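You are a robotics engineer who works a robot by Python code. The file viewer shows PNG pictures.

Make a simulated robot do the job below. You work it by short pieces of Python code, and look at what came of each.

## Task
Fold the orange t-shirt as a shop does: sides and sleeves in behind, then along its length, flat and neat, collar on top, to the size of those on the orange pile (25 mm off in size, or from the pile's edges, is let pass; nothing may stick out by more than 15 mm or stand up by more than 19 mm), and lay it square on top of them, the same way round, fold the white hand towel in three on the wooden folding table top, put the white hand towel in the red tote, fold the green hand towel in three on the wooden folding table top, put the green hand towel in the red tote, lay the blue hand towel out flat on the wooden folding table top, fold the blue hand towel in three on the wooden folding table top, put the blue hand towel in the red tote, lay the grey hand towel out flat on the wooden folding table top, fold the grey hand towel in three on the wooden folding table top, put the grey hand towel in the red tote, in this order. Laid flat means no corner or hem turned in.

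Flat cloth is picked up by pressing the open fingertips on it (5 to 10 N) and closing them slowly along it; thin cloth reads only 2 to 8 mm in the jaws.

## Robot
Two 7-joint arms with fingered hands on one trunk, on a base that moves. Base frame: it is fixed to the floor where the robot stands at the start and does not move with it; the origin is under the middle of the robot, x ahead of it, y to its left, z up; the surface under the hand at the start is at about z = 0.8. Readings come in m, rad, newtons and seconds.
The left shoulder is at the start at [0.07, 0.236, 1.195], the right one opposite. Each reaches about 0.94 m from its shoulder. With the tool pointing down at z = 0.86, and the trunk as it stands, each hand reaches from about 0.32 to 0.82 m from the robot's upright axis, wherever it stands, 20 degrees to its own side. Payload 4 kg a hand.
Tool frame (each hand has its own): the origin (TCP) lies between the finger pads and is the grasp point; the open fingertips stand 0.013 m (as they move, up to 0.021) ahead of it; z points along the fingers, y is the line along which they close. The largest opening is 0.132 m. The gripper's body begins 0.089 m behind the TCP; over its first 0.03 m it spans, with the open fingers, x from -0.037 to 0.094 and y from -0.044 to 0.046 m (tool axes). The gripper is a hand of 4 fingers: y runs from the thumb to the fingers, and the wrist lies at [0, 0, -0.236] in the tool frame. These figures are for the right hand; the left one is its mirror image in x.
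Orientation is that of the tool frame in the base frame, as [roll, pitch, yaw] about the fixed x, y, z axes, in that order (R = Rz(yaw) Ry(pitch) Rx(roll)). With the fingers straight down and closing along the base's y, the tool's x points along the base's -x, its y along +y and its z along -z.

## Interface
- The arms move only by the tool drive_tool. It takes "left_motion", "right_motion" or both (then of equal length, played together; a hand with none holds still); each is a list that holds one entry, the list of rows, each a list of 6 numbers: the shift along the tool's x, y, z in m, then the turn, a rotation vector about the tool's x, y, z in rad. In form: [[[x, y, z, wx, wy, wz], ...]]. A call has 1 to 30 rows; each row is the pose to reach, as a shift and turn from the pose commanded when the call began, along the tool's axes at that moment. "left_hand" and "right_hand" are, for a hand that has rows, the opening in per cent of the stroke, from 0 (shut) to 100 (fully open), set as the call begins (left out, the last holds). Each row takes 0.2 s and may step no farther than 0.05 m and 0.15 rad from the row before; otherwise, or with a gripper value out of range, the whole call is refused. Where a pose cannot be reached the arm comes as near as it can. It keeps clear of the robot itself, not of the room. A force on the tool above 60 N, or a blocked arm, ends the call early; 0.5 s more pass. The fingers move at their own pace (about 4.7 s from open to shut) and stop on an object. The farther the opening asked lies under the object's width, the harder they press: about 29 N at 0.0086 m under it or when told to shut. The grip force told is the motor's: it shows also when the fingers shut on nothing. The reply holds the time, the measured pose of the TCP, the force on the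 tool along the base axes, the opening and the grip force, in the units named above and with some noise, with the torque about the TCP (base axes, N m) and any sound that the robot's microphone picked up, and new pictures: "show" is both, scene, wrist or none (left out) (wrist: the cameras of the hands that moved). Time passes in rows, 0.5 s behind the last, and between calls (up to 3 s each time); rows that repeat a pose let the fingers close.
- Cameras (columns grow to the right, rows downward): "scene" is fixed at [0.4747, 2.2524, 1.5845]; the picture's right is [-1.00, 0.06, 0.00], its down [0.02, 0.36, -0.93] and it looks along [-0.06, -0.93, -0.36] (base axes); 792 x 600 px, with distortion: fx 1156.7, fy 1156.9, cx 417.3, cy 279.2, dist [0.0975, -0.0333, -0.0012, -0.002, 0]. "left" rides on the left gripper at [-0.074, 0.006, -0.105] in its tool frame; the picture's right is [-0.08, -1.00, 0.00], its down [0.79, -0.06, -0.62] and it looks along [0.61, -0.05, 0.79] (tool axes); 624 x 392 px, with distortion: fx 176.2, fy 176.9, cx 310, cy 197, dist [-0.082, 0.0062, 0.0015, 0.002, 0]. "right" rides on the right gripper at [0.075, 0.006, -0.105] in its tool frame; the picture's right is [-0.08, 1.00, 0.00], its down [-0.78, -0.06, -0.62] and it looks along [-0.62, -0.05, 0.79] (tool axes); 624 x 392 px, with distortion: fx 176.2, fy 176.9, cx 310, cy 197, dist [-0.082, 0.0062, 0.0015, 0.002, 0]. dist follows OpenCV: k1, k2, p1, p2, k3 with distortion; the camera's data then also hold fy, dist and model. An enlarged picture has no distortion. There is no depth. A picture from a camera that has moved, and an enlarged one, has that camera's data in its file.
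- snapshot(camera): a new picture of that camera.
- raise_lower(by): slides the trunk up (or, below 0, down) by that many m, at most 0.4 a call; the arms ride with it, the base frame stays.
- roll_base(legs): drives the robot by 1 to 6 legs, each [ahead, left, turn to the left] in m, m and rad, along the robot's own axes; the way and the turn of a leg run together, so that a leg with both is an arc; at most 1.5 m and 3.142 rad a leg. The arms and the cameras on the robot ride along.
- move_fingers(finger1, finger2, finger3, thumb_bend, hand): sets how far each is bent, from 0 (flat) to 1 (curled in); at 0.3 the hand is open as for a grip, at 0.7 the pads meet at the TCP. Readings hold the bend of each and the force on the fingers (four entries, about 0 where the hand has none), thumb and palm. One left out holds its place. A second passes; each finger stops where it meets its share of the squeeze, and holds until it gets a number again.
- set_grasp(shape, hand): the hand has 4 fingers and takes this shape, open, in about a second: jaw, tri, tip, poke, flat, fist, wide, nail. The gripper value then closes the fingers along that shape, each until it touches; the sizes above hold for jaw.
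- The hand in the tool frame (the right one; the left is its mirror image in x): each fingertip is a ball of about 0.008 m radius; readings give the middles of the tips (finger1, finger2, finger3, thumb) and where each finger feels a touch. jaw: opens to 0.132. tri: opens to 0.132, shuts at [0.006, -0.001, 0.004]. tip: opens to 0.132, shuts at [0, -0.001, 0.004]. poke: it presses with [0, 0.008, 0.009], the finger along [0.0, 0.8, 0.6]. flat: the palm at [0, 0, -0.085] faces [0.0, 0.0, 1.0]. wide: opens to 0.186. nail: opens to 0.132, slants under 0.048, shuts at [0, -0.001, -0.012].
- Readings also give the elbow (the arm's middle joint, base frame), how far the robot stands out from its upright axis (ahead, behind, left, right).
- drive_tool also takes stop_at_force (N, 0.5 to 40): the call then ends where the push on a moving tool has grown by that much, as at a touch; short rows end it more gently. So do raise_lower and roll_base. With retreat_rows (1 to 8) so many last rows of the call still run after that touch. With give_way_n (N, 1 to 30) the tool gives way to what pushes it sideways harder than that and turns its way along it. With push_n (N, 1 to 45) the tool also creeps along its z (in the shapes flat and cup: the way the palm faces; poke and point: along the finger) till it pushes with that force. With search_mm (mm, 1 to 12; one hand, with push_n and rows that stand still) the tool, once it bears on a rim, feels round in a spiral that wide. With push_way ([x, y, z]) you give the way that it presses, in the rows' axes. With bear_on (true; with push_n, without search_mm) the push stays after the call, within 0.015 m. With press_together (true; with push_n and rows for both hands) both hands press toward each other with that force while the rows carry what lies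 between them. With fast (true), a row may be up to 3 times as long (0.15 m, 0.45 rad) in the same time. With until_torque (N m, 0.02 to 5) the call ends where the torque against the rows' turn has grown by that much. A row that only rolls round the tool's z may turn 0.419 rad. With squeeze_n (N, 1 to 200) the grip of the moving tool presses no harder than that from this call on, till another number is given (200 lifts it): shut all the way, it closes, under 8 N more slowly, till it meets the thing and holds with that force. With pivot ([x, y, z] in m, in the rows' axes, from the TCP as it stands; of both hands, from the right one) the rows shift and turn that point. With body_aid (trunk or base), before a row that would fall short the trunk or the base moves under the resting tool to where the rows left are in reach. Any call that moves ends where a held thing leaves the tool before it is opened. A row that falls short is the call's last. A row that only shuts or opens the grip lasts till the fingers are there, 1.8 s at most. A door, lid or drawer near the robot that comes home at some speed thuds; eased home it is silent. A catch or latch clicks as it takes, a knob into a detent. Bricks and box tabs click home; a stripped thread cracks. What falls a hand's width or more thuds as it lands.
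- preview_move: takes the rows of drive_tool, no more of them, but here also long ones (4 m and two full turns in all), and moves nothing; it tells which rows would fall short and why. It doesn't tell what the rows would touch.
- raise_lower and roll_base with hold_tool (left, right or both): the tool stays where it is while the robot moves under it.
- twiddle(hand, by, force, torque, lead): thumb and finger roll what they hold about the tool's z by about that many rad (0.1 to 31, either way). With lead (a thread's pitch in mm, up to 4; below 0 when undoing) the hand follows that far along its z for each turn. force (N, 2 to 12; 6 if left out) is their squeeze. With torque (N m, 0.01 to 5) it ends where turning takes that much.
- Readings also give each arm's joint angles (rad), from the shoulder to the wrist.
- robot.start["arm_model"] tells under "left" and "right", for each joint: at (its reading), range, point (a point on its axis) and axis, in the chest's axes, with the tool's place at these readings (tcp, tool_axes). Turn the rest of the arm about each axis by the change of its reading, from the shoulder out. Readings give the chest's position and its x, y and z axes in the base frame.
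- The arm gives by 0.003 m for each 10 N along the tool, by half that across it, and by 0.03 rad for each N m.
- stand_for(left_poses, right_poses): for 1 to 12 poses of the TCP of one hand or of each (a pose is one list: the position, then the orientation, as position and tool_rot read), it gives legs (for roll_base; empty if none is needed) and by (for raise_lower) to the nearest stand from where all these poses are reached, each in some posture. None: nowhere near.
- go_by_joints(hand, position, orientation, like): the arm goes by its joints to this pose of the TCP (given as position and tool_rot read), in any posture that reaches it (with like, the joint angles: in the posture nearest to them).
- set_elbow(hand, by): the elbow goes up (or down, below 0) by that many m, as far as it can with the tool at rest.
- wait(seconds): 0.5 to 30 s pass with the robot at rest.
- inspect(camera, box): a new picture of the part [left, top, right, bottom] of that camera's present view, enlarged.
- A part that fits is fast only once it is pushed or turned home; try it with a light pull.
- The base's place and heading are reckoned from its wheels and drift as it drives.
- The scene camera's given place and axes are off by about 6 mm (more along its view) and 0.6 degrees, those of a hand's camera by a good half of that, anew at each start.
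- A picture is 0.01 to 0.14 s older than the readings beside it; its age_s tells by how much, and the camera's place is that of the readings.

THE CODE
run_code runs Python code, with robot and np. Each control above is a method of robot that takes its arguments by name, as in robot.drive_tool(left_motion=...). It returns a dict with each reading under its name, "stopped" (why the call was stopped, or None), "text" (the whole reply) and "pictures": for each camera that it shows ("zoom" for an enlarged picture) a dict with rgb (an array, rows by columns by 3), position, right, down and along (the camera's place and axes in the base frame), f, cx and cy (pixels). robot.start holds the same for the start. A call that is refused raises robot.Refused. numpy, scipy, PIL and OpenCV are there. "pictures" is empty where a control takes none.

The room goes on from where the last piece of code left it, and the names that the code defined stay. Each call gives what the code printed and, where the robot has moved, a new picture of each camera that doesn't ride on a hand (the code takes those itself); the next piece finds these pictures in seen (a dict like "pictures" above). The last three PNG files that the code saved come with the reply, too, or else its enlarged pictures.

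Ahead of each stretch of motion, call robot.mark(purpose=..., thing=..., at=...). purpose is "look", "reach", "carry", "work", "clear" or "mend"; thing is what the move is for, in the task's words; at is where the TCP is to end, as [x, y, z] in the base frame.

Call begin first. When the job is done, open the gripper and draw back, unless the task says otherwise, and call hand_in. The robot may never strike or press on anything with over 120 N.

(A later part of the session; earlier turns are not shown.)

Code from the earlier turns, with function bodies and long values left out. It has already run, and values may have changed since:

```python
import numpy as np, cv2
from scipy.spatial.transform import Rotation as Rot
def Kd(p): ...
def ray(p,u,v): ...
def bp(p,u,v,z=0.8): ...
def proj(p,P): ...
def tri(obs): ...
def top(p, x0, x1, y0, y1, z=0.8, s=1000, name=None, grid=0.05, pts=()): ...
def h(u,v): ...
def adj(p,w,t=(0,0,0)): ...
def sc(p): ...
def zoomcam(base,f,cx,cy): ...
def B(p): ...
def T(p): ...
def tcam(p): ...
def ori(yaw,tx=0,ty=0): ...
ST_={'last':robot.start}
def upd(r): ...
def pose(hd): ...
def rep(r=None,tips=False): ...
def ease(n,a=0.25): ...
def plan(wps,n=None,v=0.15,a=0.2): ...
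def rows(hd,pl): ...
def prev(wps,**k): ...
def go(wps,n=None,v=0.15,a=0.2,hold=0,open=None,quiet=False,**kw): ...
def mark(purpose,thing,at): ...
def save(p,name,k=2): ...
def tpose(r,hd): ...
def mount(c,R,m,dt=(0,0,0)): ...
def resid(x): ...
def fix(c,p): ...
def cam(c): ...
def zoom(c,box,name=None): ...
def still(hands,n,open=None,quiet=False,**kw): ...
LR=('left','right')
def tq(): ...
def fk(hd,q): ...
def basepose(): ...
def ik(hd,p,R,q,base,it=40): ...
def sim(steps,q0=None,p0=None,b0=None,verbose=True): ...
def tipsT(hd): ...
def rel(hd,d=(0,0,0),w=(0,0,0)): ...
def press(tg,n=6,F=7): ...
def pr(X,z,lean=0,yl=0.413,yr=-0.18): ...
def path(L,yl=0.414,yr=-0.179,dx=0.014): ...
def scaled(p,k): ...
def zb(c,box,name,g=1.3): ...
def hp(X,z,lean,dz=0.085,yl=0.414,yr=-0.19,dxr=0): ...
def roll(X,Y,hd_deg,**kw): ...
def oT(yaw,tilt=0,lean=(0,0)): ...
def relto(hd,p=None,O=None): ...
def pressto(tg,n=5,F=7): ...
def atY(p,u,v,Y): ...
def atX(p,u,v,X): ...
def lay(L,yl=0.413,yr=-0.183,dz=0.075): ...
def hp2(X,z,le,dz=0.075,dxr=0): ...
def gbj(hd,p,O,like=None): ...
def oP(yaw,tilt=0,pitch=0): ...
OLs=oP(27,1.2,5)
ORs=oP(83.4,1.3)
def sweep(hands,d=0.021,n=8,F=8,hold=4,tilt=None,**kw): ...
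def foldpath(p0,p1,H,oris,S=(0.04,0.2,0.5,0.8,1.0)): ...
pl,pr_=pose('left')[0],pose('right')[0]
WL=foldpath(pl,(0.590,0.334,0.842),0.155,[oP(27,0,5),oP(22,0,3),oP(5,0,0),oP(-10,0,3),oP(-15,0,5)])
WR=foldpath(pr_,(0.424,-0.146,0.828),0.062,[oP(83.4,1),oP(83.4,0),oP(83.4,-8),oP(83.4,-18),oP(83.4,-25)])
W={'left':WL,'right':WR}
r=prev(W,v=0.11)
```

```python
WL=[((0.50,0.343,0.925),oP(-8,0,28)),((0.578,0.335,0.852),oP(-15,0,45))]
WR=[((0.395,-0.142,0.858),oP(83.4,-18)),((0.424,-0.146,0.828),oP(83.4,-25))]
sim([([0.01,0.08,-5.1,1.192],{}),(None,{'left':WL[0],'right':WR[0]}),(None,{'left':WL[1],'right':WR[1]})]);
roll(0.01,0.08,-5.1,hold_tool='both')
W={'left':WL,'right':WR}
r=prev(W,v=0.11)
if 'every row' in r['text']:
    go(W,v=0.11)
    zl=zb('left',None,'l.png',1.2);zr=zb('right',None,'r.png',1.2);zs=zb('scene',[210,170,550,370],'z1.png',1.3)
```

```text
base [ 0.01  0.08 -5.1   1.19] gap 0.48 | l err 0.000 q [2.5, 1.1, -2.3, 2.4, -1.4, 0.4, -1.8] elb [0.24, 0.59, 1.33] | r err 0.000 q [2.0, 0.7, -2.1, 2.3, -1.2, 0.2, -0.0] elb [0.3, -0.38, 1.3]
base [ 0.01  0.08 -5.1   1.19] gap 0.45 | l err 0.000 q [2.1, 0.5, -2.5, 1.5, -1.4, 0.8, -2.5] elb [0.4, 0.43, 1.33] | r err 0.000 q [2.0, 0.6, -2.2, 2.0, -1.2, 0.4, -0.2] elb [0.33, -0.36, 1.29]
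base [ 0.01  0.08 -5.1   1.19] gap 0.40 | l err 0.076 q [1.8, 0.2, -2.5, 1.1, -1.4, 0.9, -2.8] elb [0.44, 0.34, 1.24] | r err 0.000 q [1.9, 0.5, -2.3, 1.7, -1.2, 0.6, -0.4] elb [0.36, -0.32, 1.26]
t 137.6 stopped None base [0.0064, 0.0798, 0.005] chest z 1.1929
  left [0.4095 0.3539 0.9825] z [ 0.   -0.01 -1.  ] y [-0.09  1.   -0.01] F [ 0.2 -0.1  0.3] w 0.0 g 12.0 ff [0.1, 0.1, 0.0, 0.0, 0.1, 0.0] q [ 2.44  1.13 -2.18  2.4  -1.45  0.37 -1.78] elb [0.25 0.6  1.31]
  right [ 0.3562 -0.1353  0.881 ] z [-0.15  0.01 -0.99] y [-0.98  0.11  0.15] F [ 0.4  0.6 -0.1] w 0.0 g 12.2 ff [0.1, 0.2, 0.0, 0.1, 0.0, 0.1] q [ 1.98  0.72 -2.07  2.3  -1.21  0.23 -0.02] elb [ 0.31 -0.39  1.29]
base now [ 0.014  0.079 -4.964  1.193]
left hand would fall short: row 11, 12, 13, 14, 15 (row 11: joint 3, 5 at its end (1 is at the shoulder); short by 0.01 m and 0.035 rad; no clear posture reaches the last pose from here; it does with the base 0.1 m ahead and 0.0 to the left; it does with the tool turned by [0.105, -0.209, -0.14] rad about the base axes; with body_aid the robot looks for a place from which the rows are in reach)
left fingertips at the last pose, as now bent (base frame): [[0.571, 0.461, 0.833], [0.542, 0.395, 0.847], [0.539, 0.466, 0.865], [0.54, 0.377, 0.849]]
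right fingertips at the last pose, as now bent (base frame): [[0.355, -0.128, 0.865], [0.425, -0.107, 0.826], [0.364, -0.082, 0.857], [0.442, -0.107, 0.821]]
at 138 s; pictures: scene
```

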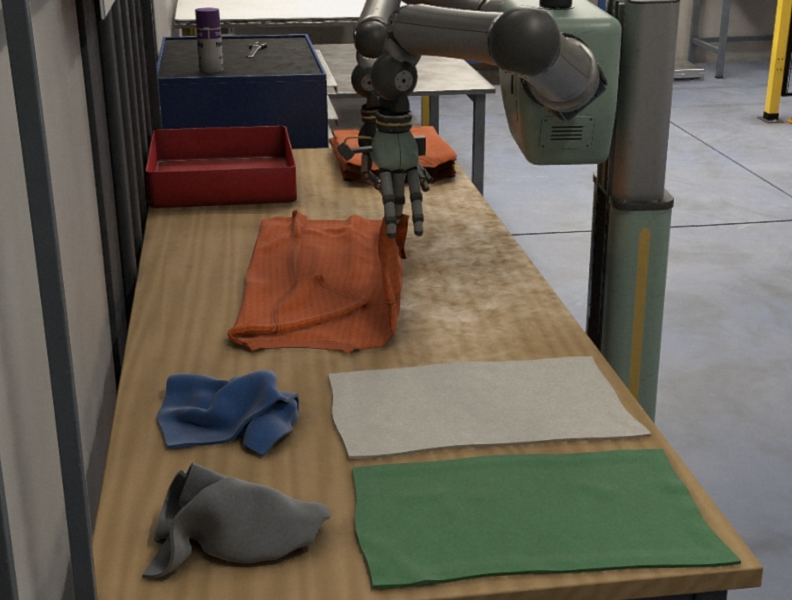

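```python
WL=[((0.503,0.343,0.922),oP(-8,0,22)),((0.583,0.335,0.848),oP(-15,0,30))]
W={'left':WL,'right':WR}
r=prev(W,v=0.11)
if 'every row' in r['text']:
    go(W,v=0.11)
    zl=zb('left',None,'l.png',1.2);zr=zb('right',None,'r.png',1.2);zs=zb('scene',[210,170,550,370],'z1.png',1.3)
```

```text
left hand would fall short: row 14 (row 14: joint 3, 5 at its end (1 is at the shoulder); short by 0.007 m and 0.017 rad; another posture of the arm reaches the last pose; with body_aid the robot looks for a place from which the rows are in reach)
left fingertips at the last pose, as now bent (base frame): [[0.581, 0.461, 0.833], [0.548, 0.396, 0.842], [0.541, 0.467, 0.856], [0.546, 0.378, 0.844]]
right fingertips at the last pose, as now bent (base frame): [[0.355, -0.128, 0.865], [0.425, -0.107, 0.826], [0.364, -0.082, 0.857], [0.442, -0.107, 0.821]]
at 138 s; pictures: scene
```

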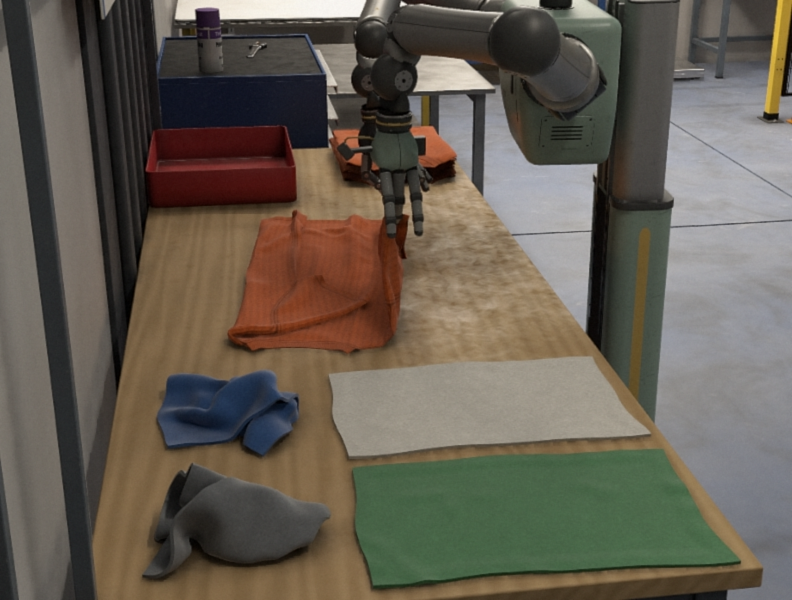

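```python
def tryg(W,v=0.12,**kw):
    pl=plan(W,kw.get('n'),v,kw.get('a',0.2));r=robot.preview_move(**{hd+'_motion':[rows(hd,pl[hd])] for hd in pl})
    if 'every row' not in r['text']: print(r['text']);raise RuntimeError('not in reach')
    return go(W,v=v,**kw)
WL=[((0.503,0.343,0.922),oP(-8,0,20)),((0.583,0.335,0.848),oP(-15,0,25))]
tryg({'left':WL,'right':WR},v=0.11)
zl=zb('left',None,'l.png',1.2);zr=zb('right',None,'r.png',1.2);zs=zb('scene',[210,170,550,370],'z1.png',1.3)
```

```text
t 141.6 stopped None base [0.0065, 0.0799, 0.005] chest z 1.1937
  left [0.5831 0.3357 0.8472] z [-0.4   0.11 -0.91] y [0.25 0.97 0.01] F [-0.4 -0.2  0.3] w 0.0 g 11.9 ff [0.0, 0.0, 0.1, 0.0, 0.1, 0.1] q [ 1.86  0.31 -2.53  1.15 -1.3   0.82 -2.68] elb [0.44 0.37 1.26]
  right [ 0.4238 -0.1463  0.8279] z [-0.42  0.05 -0.91] y [-0.9   0.11  0.42] F [-0.1  0.9  0.6] w 0.0 g 12.2 ff [0.0, 0.0, 0.0, 0.0, 0.0, 0.0] q [ 1.81  0.52 -2.17  1.73 -1.24  0.53 -0.42] elb [ 0.36 -0.34  1.25]
at 142 s; pictures: scene, l.png, r.png, z1.png
```

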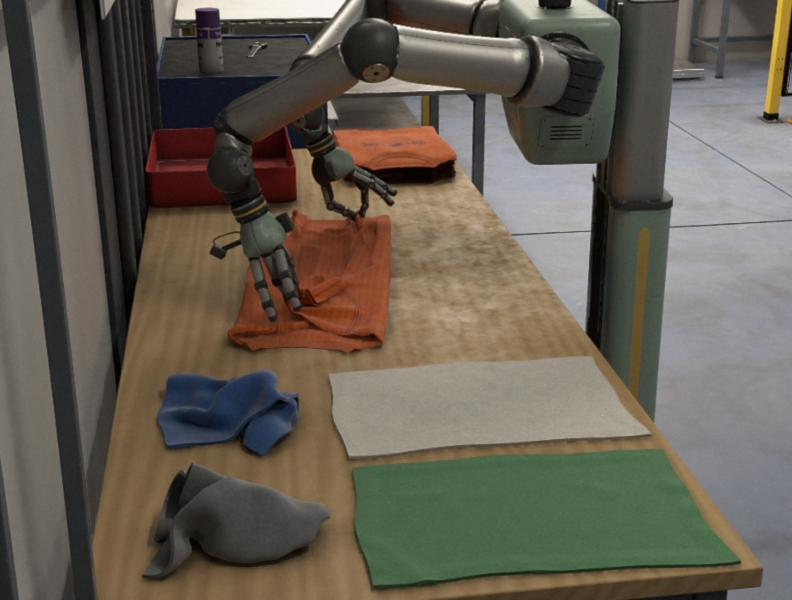

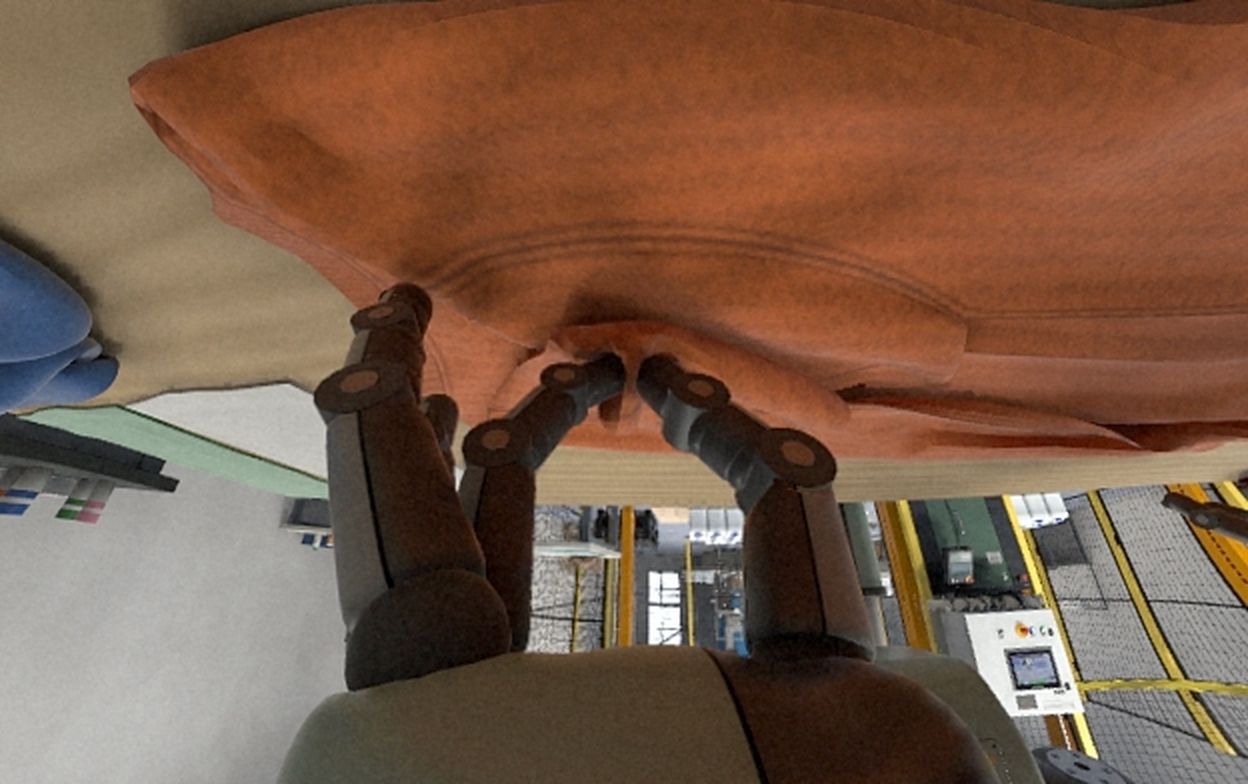

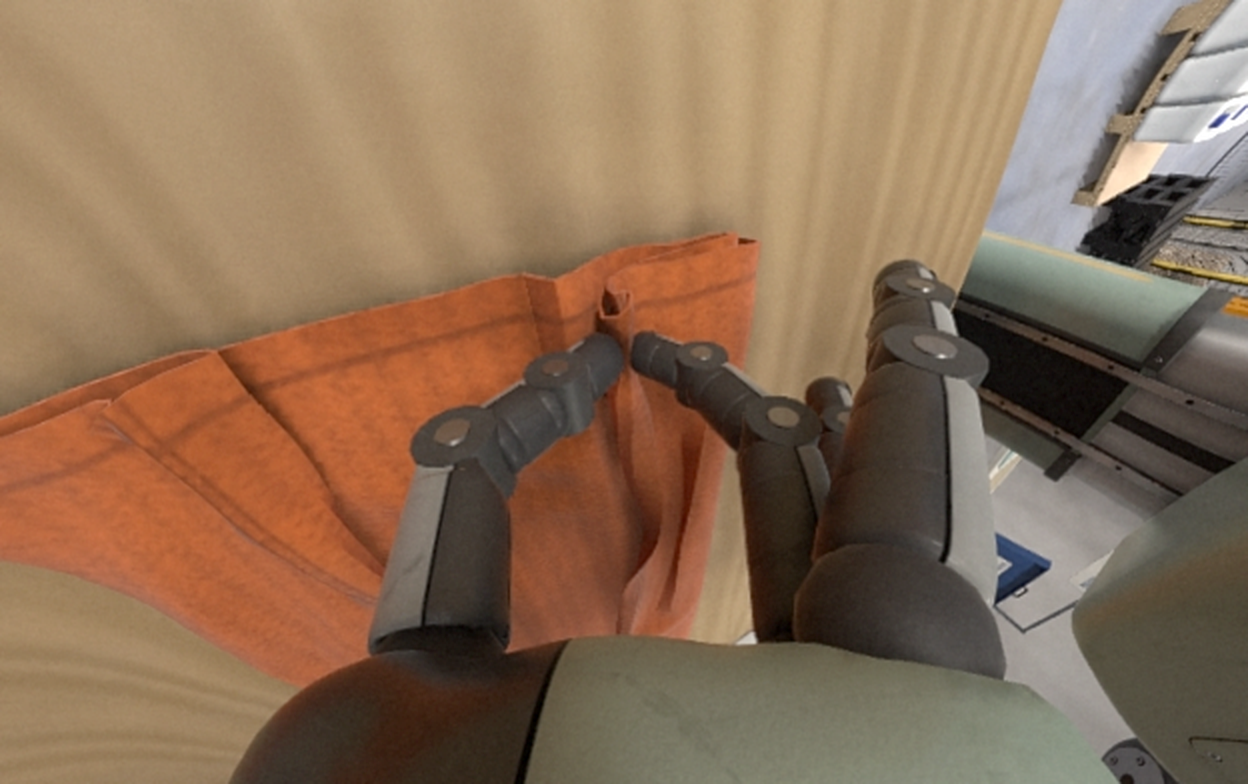

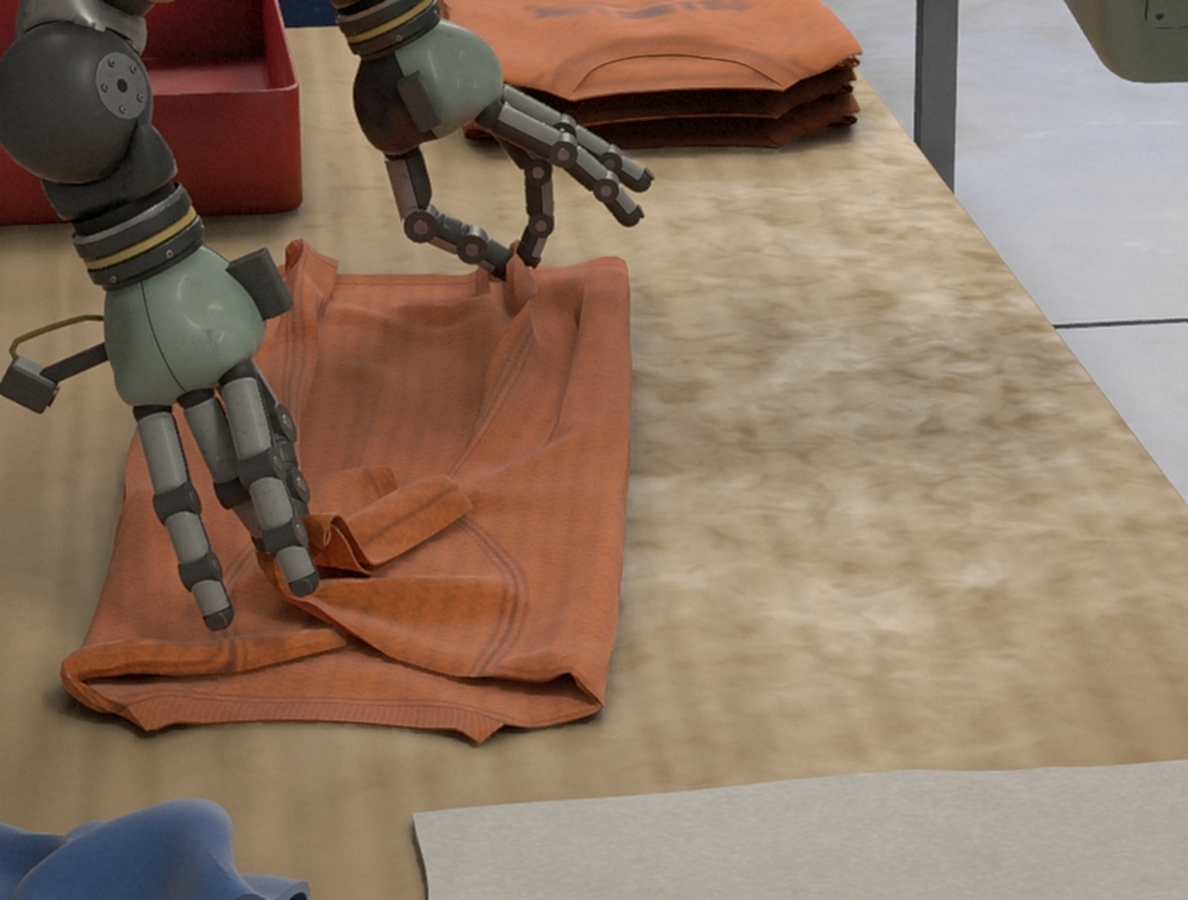

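```python
for a,b_ in (((628,268),(176,277)),((631,400),(142,410)),((626,560),(113,550)),((604,700),(62,678))):
    p,q=bp(zs,*a,0.81),bp(zs,*b_,0.81);print(p.round(3),q.round(3),round(float((q-p)@[0.992,-0.123,0]),3))
print('R',[bp(zr,*a,0.808).round(3) for a in((757,241),(745,360),(700,600))])
```

```text
[ 0.345 -0.173  0.81 ] [ 0.623 -0.196  0.81 ] 0.278
[0.377 0.068 0.81 ] [0.65  0.045 0.81 ] 0.274
[0.413 0.307 0.81 ] [0.67  0.255 0.81 ] 0.262
[0.447 0.48  0.81 ] [0.697 0.416 0.81 ] 0.256
R [array([ 0.347, -0.162,  0.808]), array([ 0.351, -0.1  ,  0.808]), array([0.39 , 0.201, 0.808])]
at 142 s; pictures: none, as the robot has not moved
```

```python
mark('clear','orange t-shirt',(0.58,0.36,0.98))
tryg({'left':[((0.588,0.335,0.849),oP(-15,0,22)),((0.602,0.335,0.855),oP(-15,0,15)),((0.605,0.34,0.90),oP(-10,0,0)),((0.58,0.37,0.99),oP(0,0,-22))],
    'right':[((0.426,-0.146,0.829),None),((0.436,-0.147,0.84),oP(83.4,-20)),((0.445,-0.14,0.90),oP(83.4,-8)),((0.45,-0.10,0.99),oP(83.4,0))]},n=14,a=0.45,open=36,squeeze_n=200)
zl=zb('left',None,'l.png',1.2);zr=zb('right',None,'r.png',1.2);zs=zb('scene',[210,190,430,370],'z1.png',1.3)
```

```text
t 145.6 stopped None base [0.0065, 0.0799, 0.005] chest z 1.1922
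  left [0.5802 0.3702 0.9901] z [ 0.37 -0.   -0.93] y [ 0.  1. -0.] F [ 0.4 -0.1  0.6] w 0.0473 g 0.1 ff [0.0, 0.0, 0.0, 0.0, 0.0, 0.0] q [ 2.28  1.09 -2.14  2.09 -1.28 -0.02 -2.1 ] elb [0.28 0.59 1.3 ]
  right [ 0.4503 -0.1009  0.9906] z [ 0. -0. -1.] y [-0.99  0.11 -0.  ] F [0.4 0.4 0. ] w 0.0484 g 0.1 ff [0.0, 0.1, 0.0, 0.0, 0.0, 0.0] q [ 2.22  0.57 -2.    2.09 -1.24  0.43 -0.06] elb [ 0.3  -0.34  1.37]
at 146 s; pictures: scene, l.png, r.png, z1.png
```

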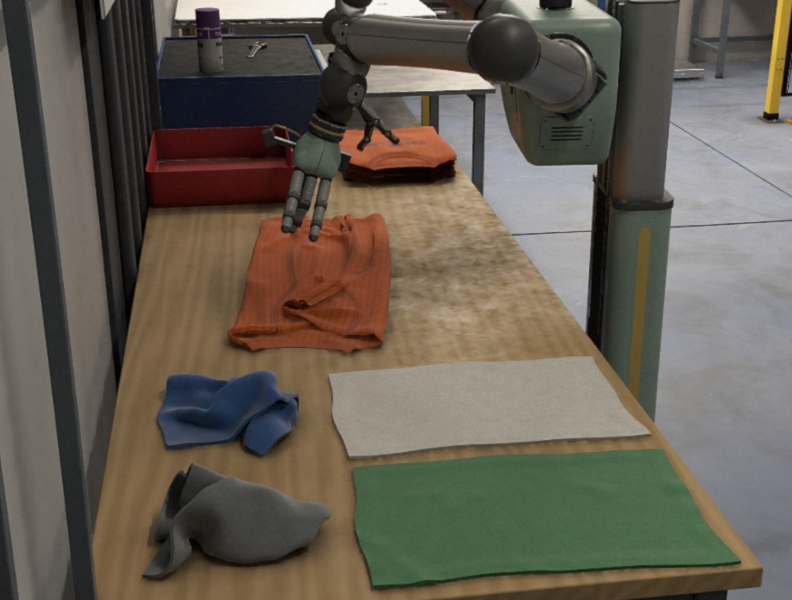

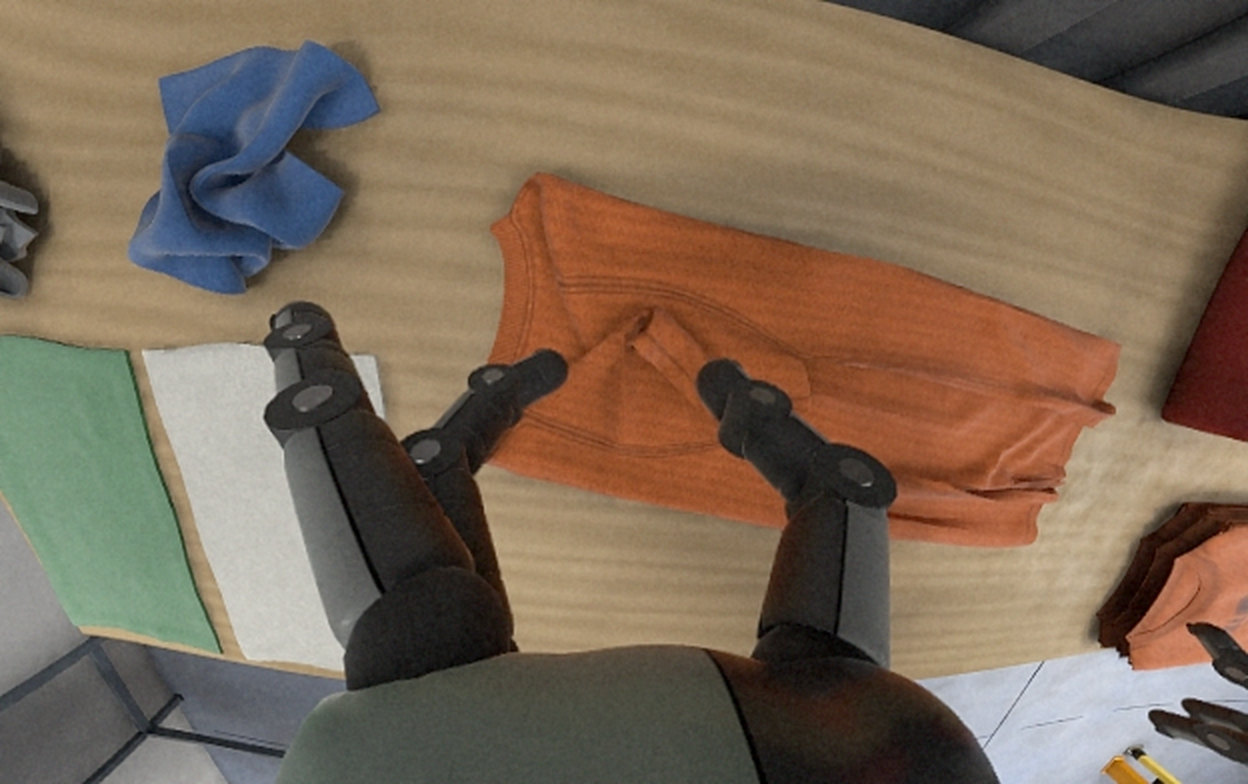

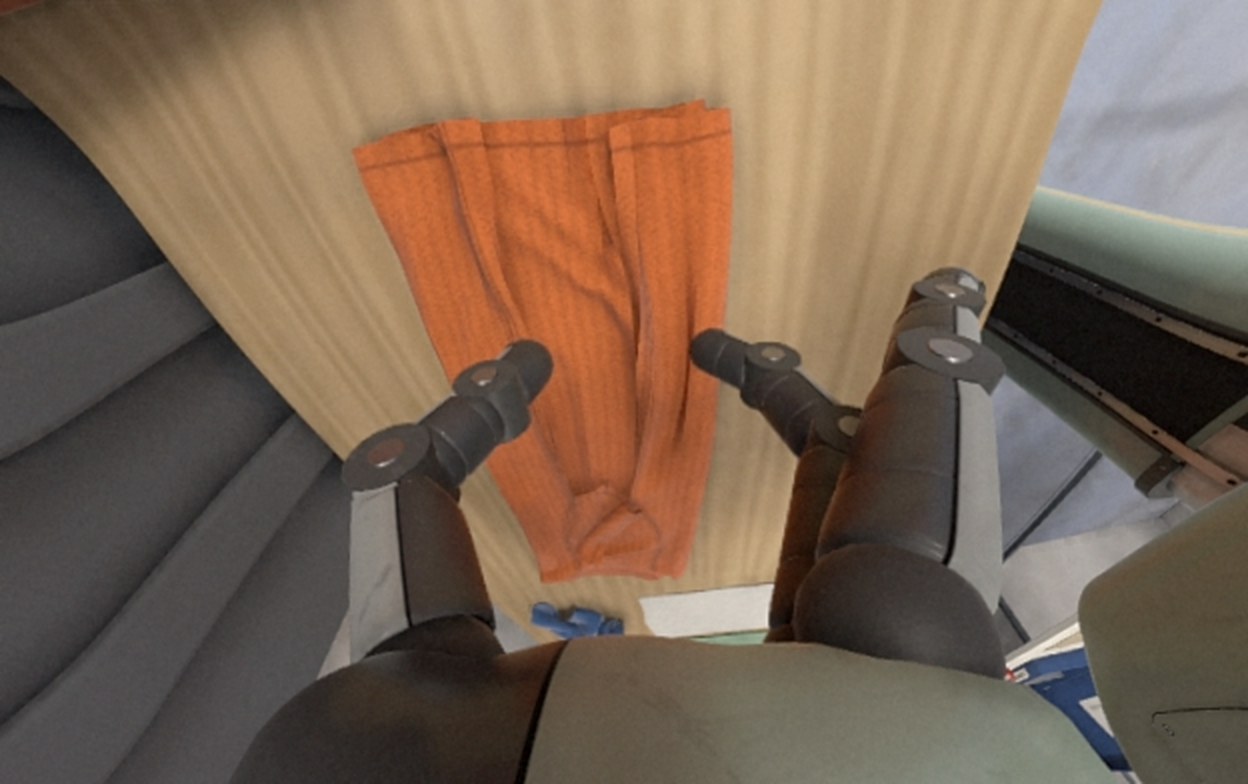

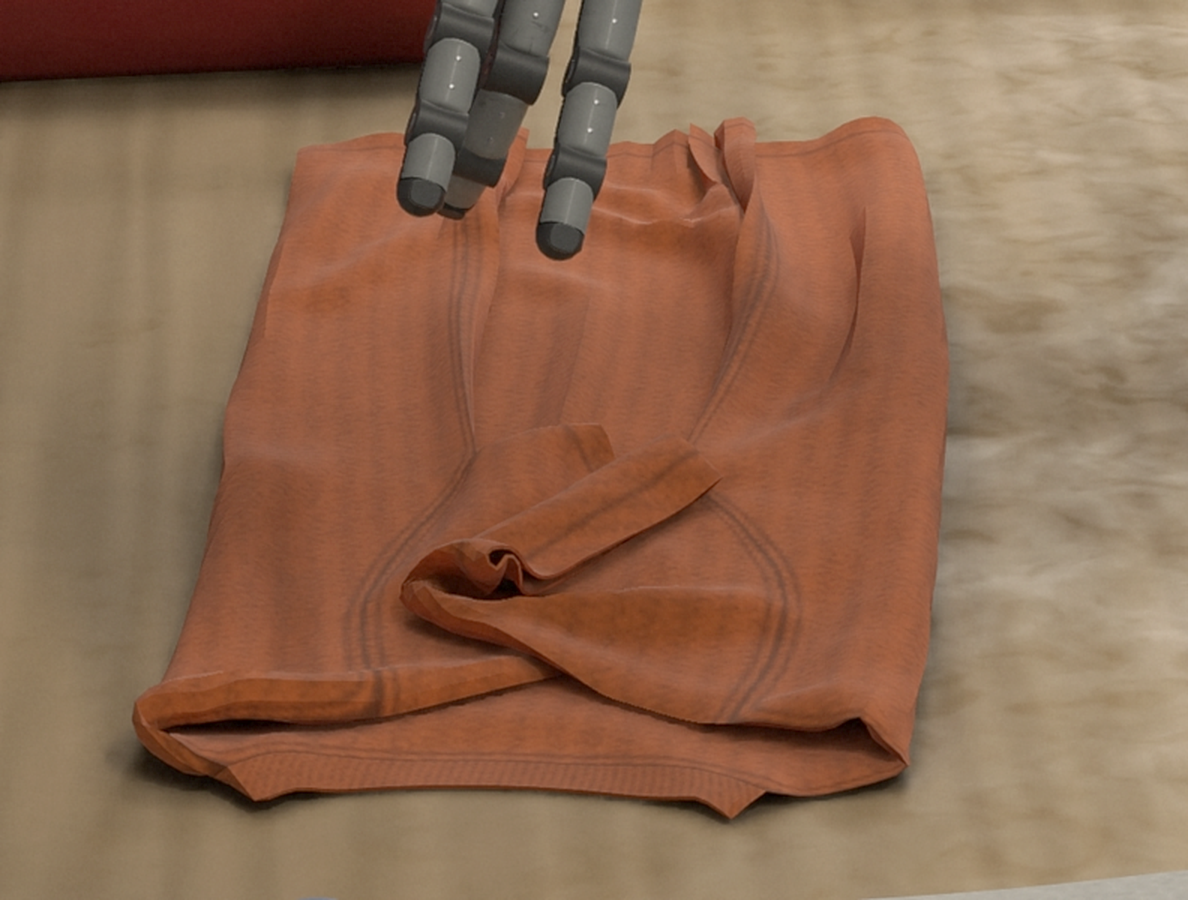

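```python
zl2=zb('left',[270,130,390,240],'l.png',1.3);zr2=zb('right',[270,230,350,300],'r.png',1.3);zs2=zb('scene',[272,262,362,330],'z1.png',1.3)
```

```text
at 146 s; pictures: l.png, r.png, z1.png
```

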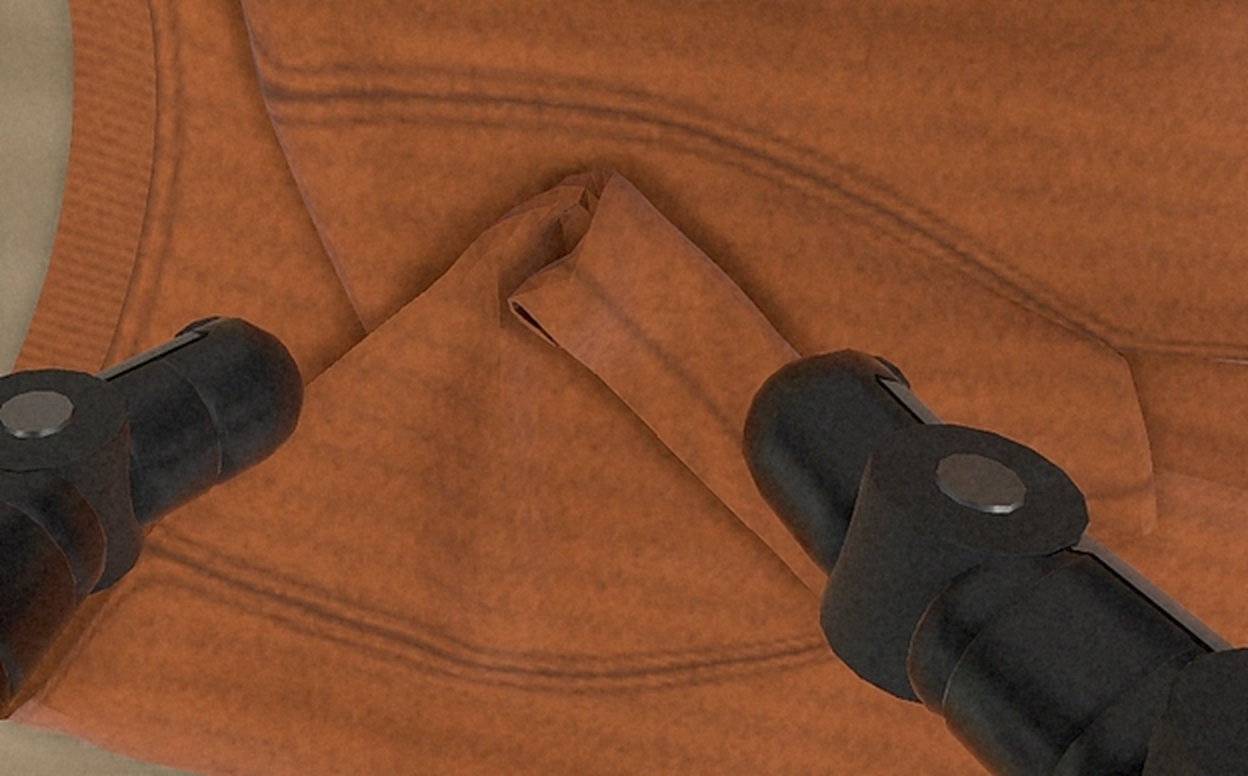

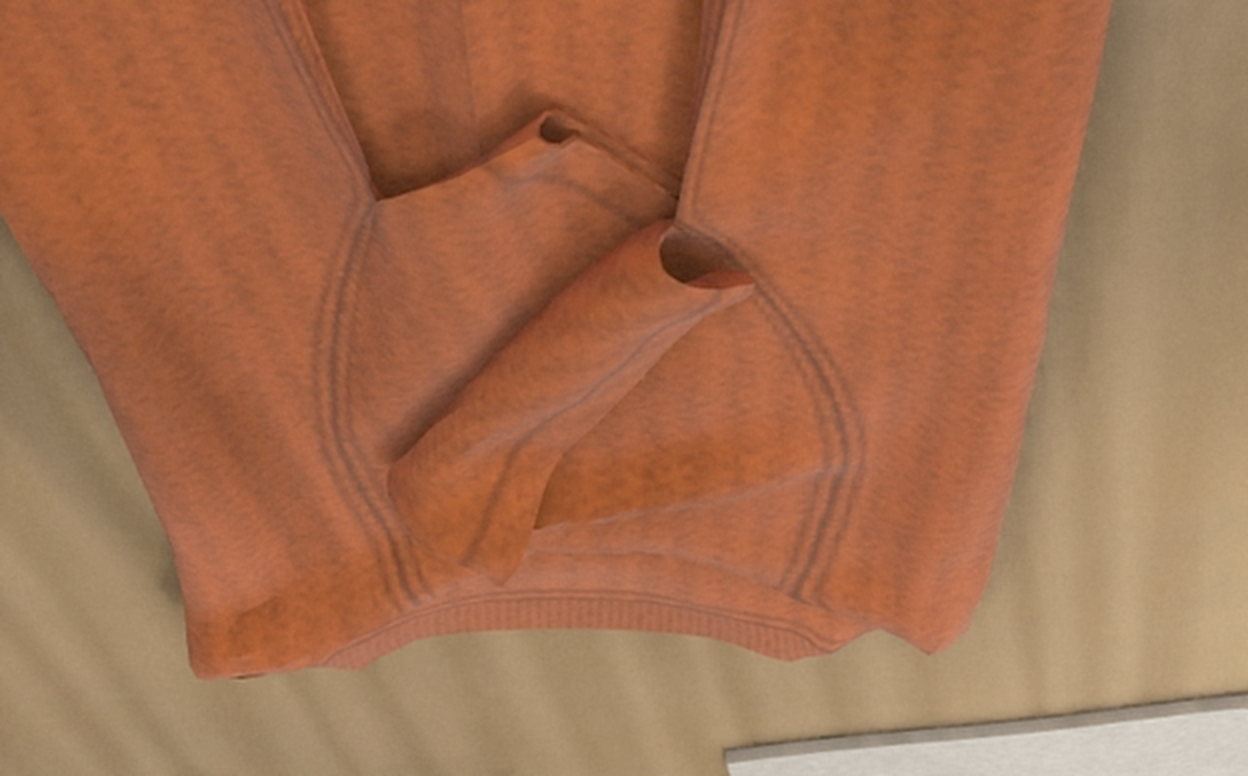

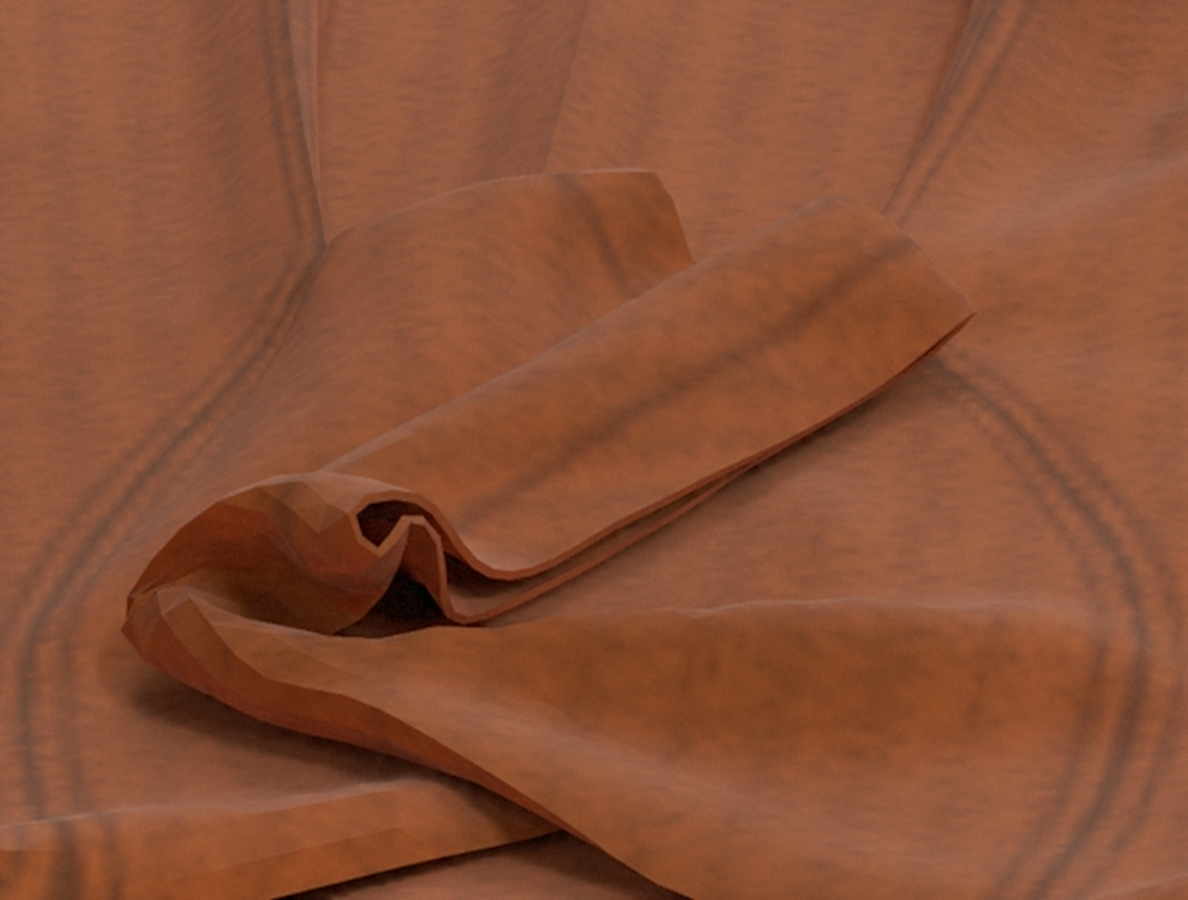

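```python
print('tip',tri([(zl2,510,300),(zs2,410,520),(zr2,502,583)]))
print('low corner',tri([(zs2,975,313),(zr2,755,285)]))
print('apex',tri([(zl2,610,170),(zs2,128,610),(zr2,390,467)]))
print([bp(zl2,*a,0.825).round(3) for a in((510,300),(560,350),(700,480),(815,595),(610,170),(800,355))])
print('shoulders',[bp(zl,*a,0.81).round(3) for a in((540,173),(510,215),(491,229),(492,463))],[bp(zs,*a,0.806).round(3) for a in((258,800),(732,819),(907,765),(170,765))])
```

```text
tip (array([0.57285154, 0.36005123, 0.83927094]), [np.float64(0.0020578533844091856), np.float64(0.004096928412615621), np.float64(0.005164741018826573)])
low corner (array([0.48590186, 0.25012295, 0.82222158]), [np.float64(0.0011430934745365732), np.float64(0.0011430934745365513)])
apex (array([0.60410352, 0.33530831, 0.81657468]), [np.float64(0.004373856678966377), np.float64(0.0031173121890005536), np.float64(0.004016242047994462)])
[array([0.57 , 0.361, 0.825]), array([0.559, 0.348, 0.825]), array([0.528, 0.31 , 0.825]), array([0.499, 0.276, 0.825]), array([0.602, 0.34 , 0.825]), array([0.561, 0.289, 0.825])]
shoulders [array([0.698, 0.44 , 0.81 ]), array([0.665, 0.463, 0.81 ]), array([0.654, 0.478, 0.81 ]), array([0.446, 0.482, 0.81 ])] [array([0.658, 0.474, 0.806]), array([0.508, 0.511, 0.806]), array([0.447, 0.477, 0.806]), array([0.686, 0.441, 0.806])]
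at 146 s; pictures: none, as the robot has not moved
```

```python
def at(P,O,off): return (np.array(P,float)-O.apply(off),O)
print(ST_['last']['left_fingertips'])
off=np.array(ST_['last']['left_fingertips'])[[0,2]].mean(0)
O=oP(52,33);dr=np.array([0.79,-0.61,0]);s0=np.array([0.527,0.342,0.819])
W={'left':[at(s0+[-0.012,0.01,0.07],O,off),at(s0+[0,0,0.004],O,off),at(s0+dr*0.02,O,off),at(s0+dr*0.075,O,off),at(s0+dr*0.11+[0,0,-0.001],O,off)]}
sim([(None,{'left':w}) for w in W['left']]);
mark('mend','orange t-shirt',W['left'][-1][0])
tryg({'left':W['left'][:2]},v=0.16,quiet=True)
tryg({'left':W['left'][2:]},v=0.06)
zs2=zb('scene',[240,240,400,360],'z1.png',1.3);zr2=zb('right',[260,210,360,300],'r.png',1.3)
```

```text
[[-0.0234, 0.1025, -0.0121], [0.0001, 0.032, 0.0057], [0.0231, 0.1035, -0.0128], [0.0012, -0.0325, 0.0043]]
base [ 0.01  0.08 -4.96  1.19] gap 0.42 | l err 0.000 q [2.0, 1.2, -2.1, 2.1, -0.9, -0.1, -1.3] elb [0.27, 0.61, 1.24] | r err 0.000 q [2.3, 0.5, -2.1, 2.1, -1.2, 0.5, -0.1] elb [0.3, -0.34, 1.38]
base [ 0.01  0.08 -4.96  1.19] gap 0.42 | l err 0.000 q [1.8, 1.1, -2.1, 2.0, -0.7, -0.2, -1.4] elb [0.29, 0.6, 1.22] | r err 0.000 q [2.3, 0.5, -2.1, 2.1, -1.1, 0.5, -0.0] elb [0.29, -0.33, 1.39]
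base [ 0.01  0.08 -4.96  1.19] gap 0.42 | l err 0.000 q [1.8, 1.1, -2.1, 2.0, -0.7, -0.2, -1.4] elb [0.31, 0.58, 1.22] | r err 0.000 q [2.3, 0.5, -2.1, 2.1, -1.1, 0.5, -0.0] elb [0.29, -0.33, 1.39]
base [ 0.01  0.08 -4.96  1.19] gap 0.41 | l err 0.000 q [1.7, 0.9, -2.0, 1.8, -0.7, -0.1, -1.3] elb [0.35, 0.55, 1.22] | r err 0.000 q [2.3, 0.5, -2.2, 2.1, -1.1, 0.5, -0.0] elb [0.29, -0.33, 1.39]
base [ 0.01  0.08 -4.96  1.19] gap 0.40 | l err 0.000 q [1.7, 0.8, -2.0, 1.7, -0.7, -0.1, -1.3] elb [0.37, 0.52, 1.21] | r err 0.000 q [2.3, 0.5, -2.2, 2.1, -1.1, 0.5, -0.0] elb [0.29, -0.33, 1.4]
t 151.8 stopped None base [0.0065, 0.0799, 0.005] chest z 1.1947
  left [0.6876 0.2174 0.8648] z [ 0.43 -0.34 -0.84] y [-0.66  0.51 -0.55] F [ 0.2 -0.   0.3] w 0.0473 g 0.1 ff [0.0, 0.0, 0.0, 0.0, 0.1, 0.1] q [ 1.78  0.83 -2.08  1.74 -0.64 -0.11 -1.25] elb [0.38 0.52 1.23]
  right [ 0.4502 -0.1011  0.9908] z [ 0. -0. -1.] y [-0.99  0.11 -0.  ] F [0.3 0.3 0.1] w 0.0484 g 0.0 ff [0.0, 0.1, 0.0, 0.0, 0.1, 0.0] q [ 2.22  0.57 -2.01  2.1  -1.24  0.42 -0.06] elb [ 0.3  -0.35  1.37]
at 152 s; pictures: scene, z1.png, r.png
```

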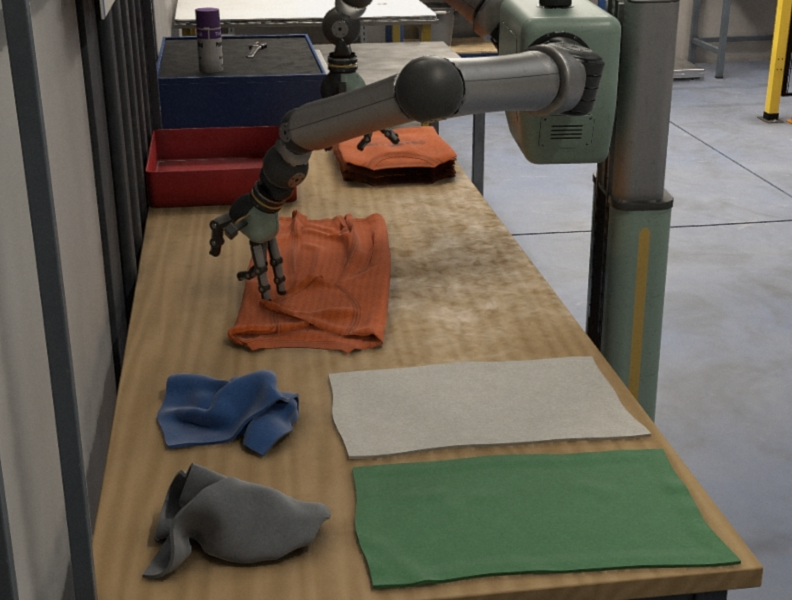

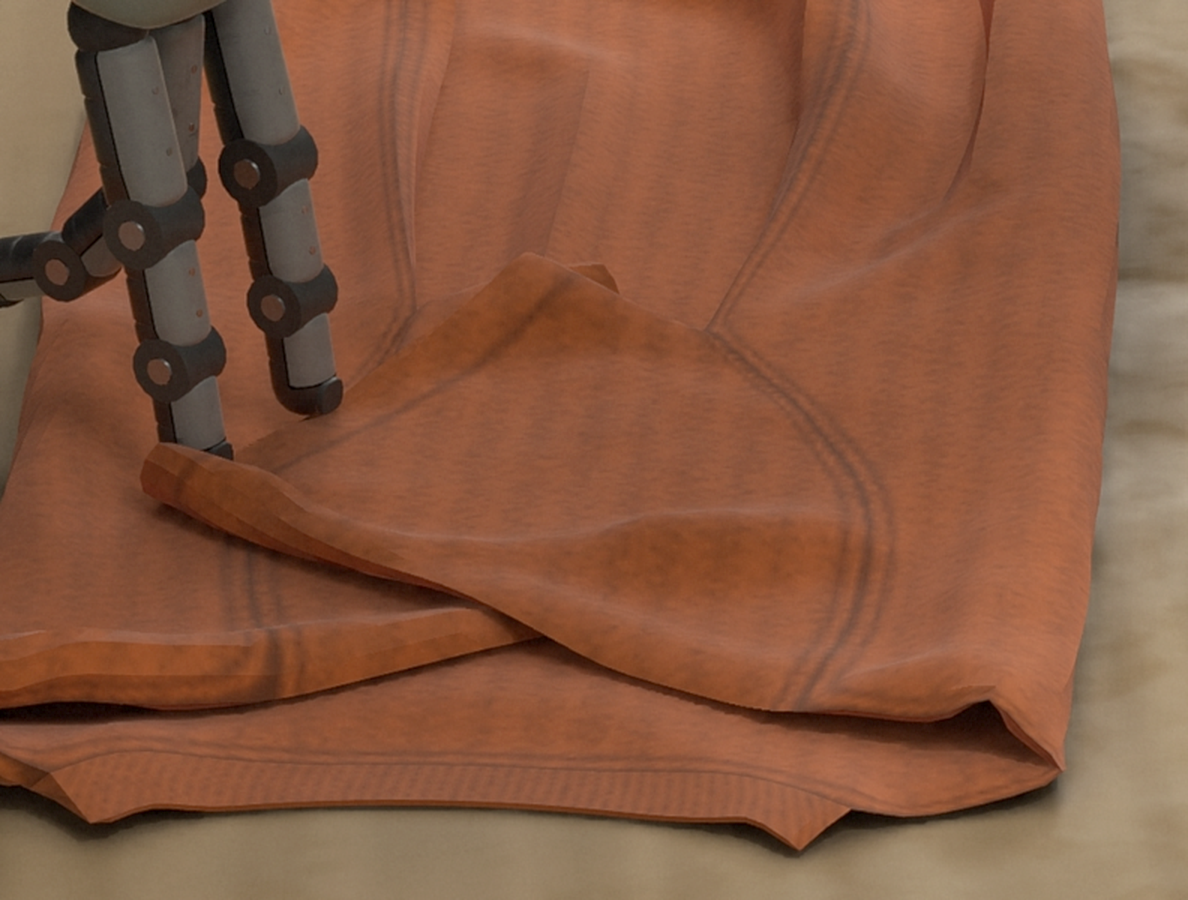

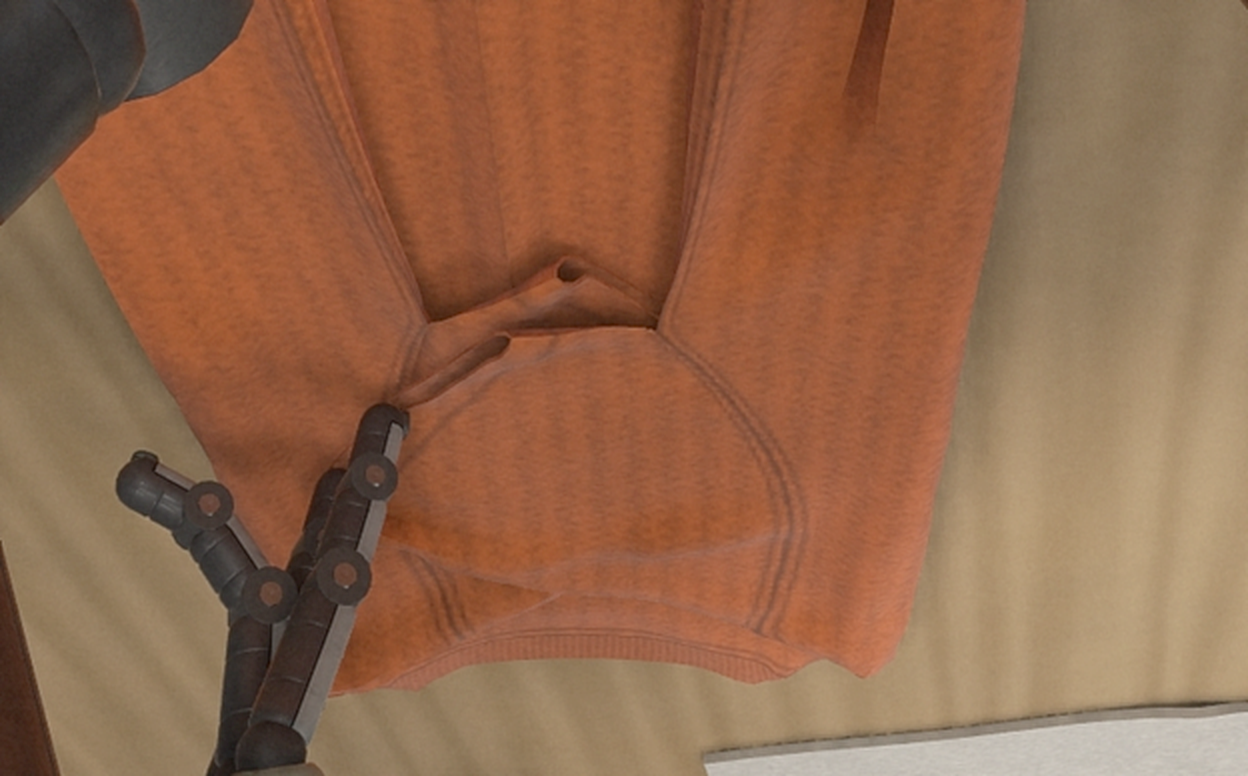

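```python
def pushdown(hands,F=6,n=4,d=None,quiet=False):
    args={hd+'_motion':[[rel(hd,(0,0,0) if d is None else np.array(d)*(i+1)/n) for i in range(n)]] for hd in hands}
    way=pose(hands[0])[1].inv().apply([0,0,-1]).tolist()
    r=upd(robot.drive_tool(**args,push_n=F,push_way=way))
    if not quiet: rep()
    return r
O2=oP(8,33)
mark('work','orange t-shirt',(0.66,0.34,0.865))
tryg({'left':[at((0.62,0.29,0.85),O,off),at((0.66,0.425,0.86),O2,off),at((0.662,0.43,0.822),O2,off)]},v=0.15,quiet=True)
pushdown(['left'],F=8,n=5)
zs2=zb('scene',[215,290,315,365],'z1.png',1.3)
tryg({'left':[at((0.66,0.428,0.87),O2,off)]},v=0.15)
zs3=zb('scene',[215,290,315,365],'z2.png',1.3)
```

```text
t 156.4 stopped None base [0.0065, 0.0798, 0.005] chest z 1.1945
  left [0.6752 0.338  0.8555] z [ 0.08 -0.53 -0.85] y [-0.11  0.84 -0.53] F [ 0.1 -1.3  7.3] w 0.0473 g 0.1 ff [0.0, 0.0, 0.1, 0.0, 0.1, 0.1] q [ 1.77  0.89 -2.17  1.3  -0.75  0.66 -2.31] elb [0.36 0.54 1.23]
  right [ 0.45   -0.1009  0.99  ] z [ 0. -0. -1.] y [-0.99  0.12 -0.  ] F [0.2 0.1 0.2] w 0.0484 g 0.0 ff [0.0, 0.1, 0.1, 0.0, 0.0, 0.0] q [ 2.21  0.56 -2.01  2.1  -1.24  0.42 -0.06] elb [ 0.3  -0.34  1.37]
t 157.6 stopped None base [0.0065, 0.0799, 0.005] chest z 1.1943
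  left [0.6722 0.3363 0.9123] z [ 0.08 -0.55 -0.83] y [-0.12  0.82 -0.56] F [-0.1 -0.3 -0.7] w 0.0473 g 0.1 ff [0.0, 0.1, 0.0, 0.1, 0.0, 0.1] q [ 1.88  0.92 -2.15  1.35 -0.84  0.7  -2.3 ] elb [0.35 0.55 1.25]
  right [ 0.4506 -0.1002  0.9902] z [ 0. -0. -1.] y [-0.99  0.12 -0.  ] F [ 0.5 -0.  -0.2] w 0.0484 g 0.1 ff [0.0, 0.0, 0.1, 0.1, 0.1, 0.0] q [ 2.21  0.56 -2.01  2.1  -1.24  0.42 -0.06] elb [ 0.3  -0.35  1.37]
at 158 s; pictures: scene, z1.png, z2.png
```

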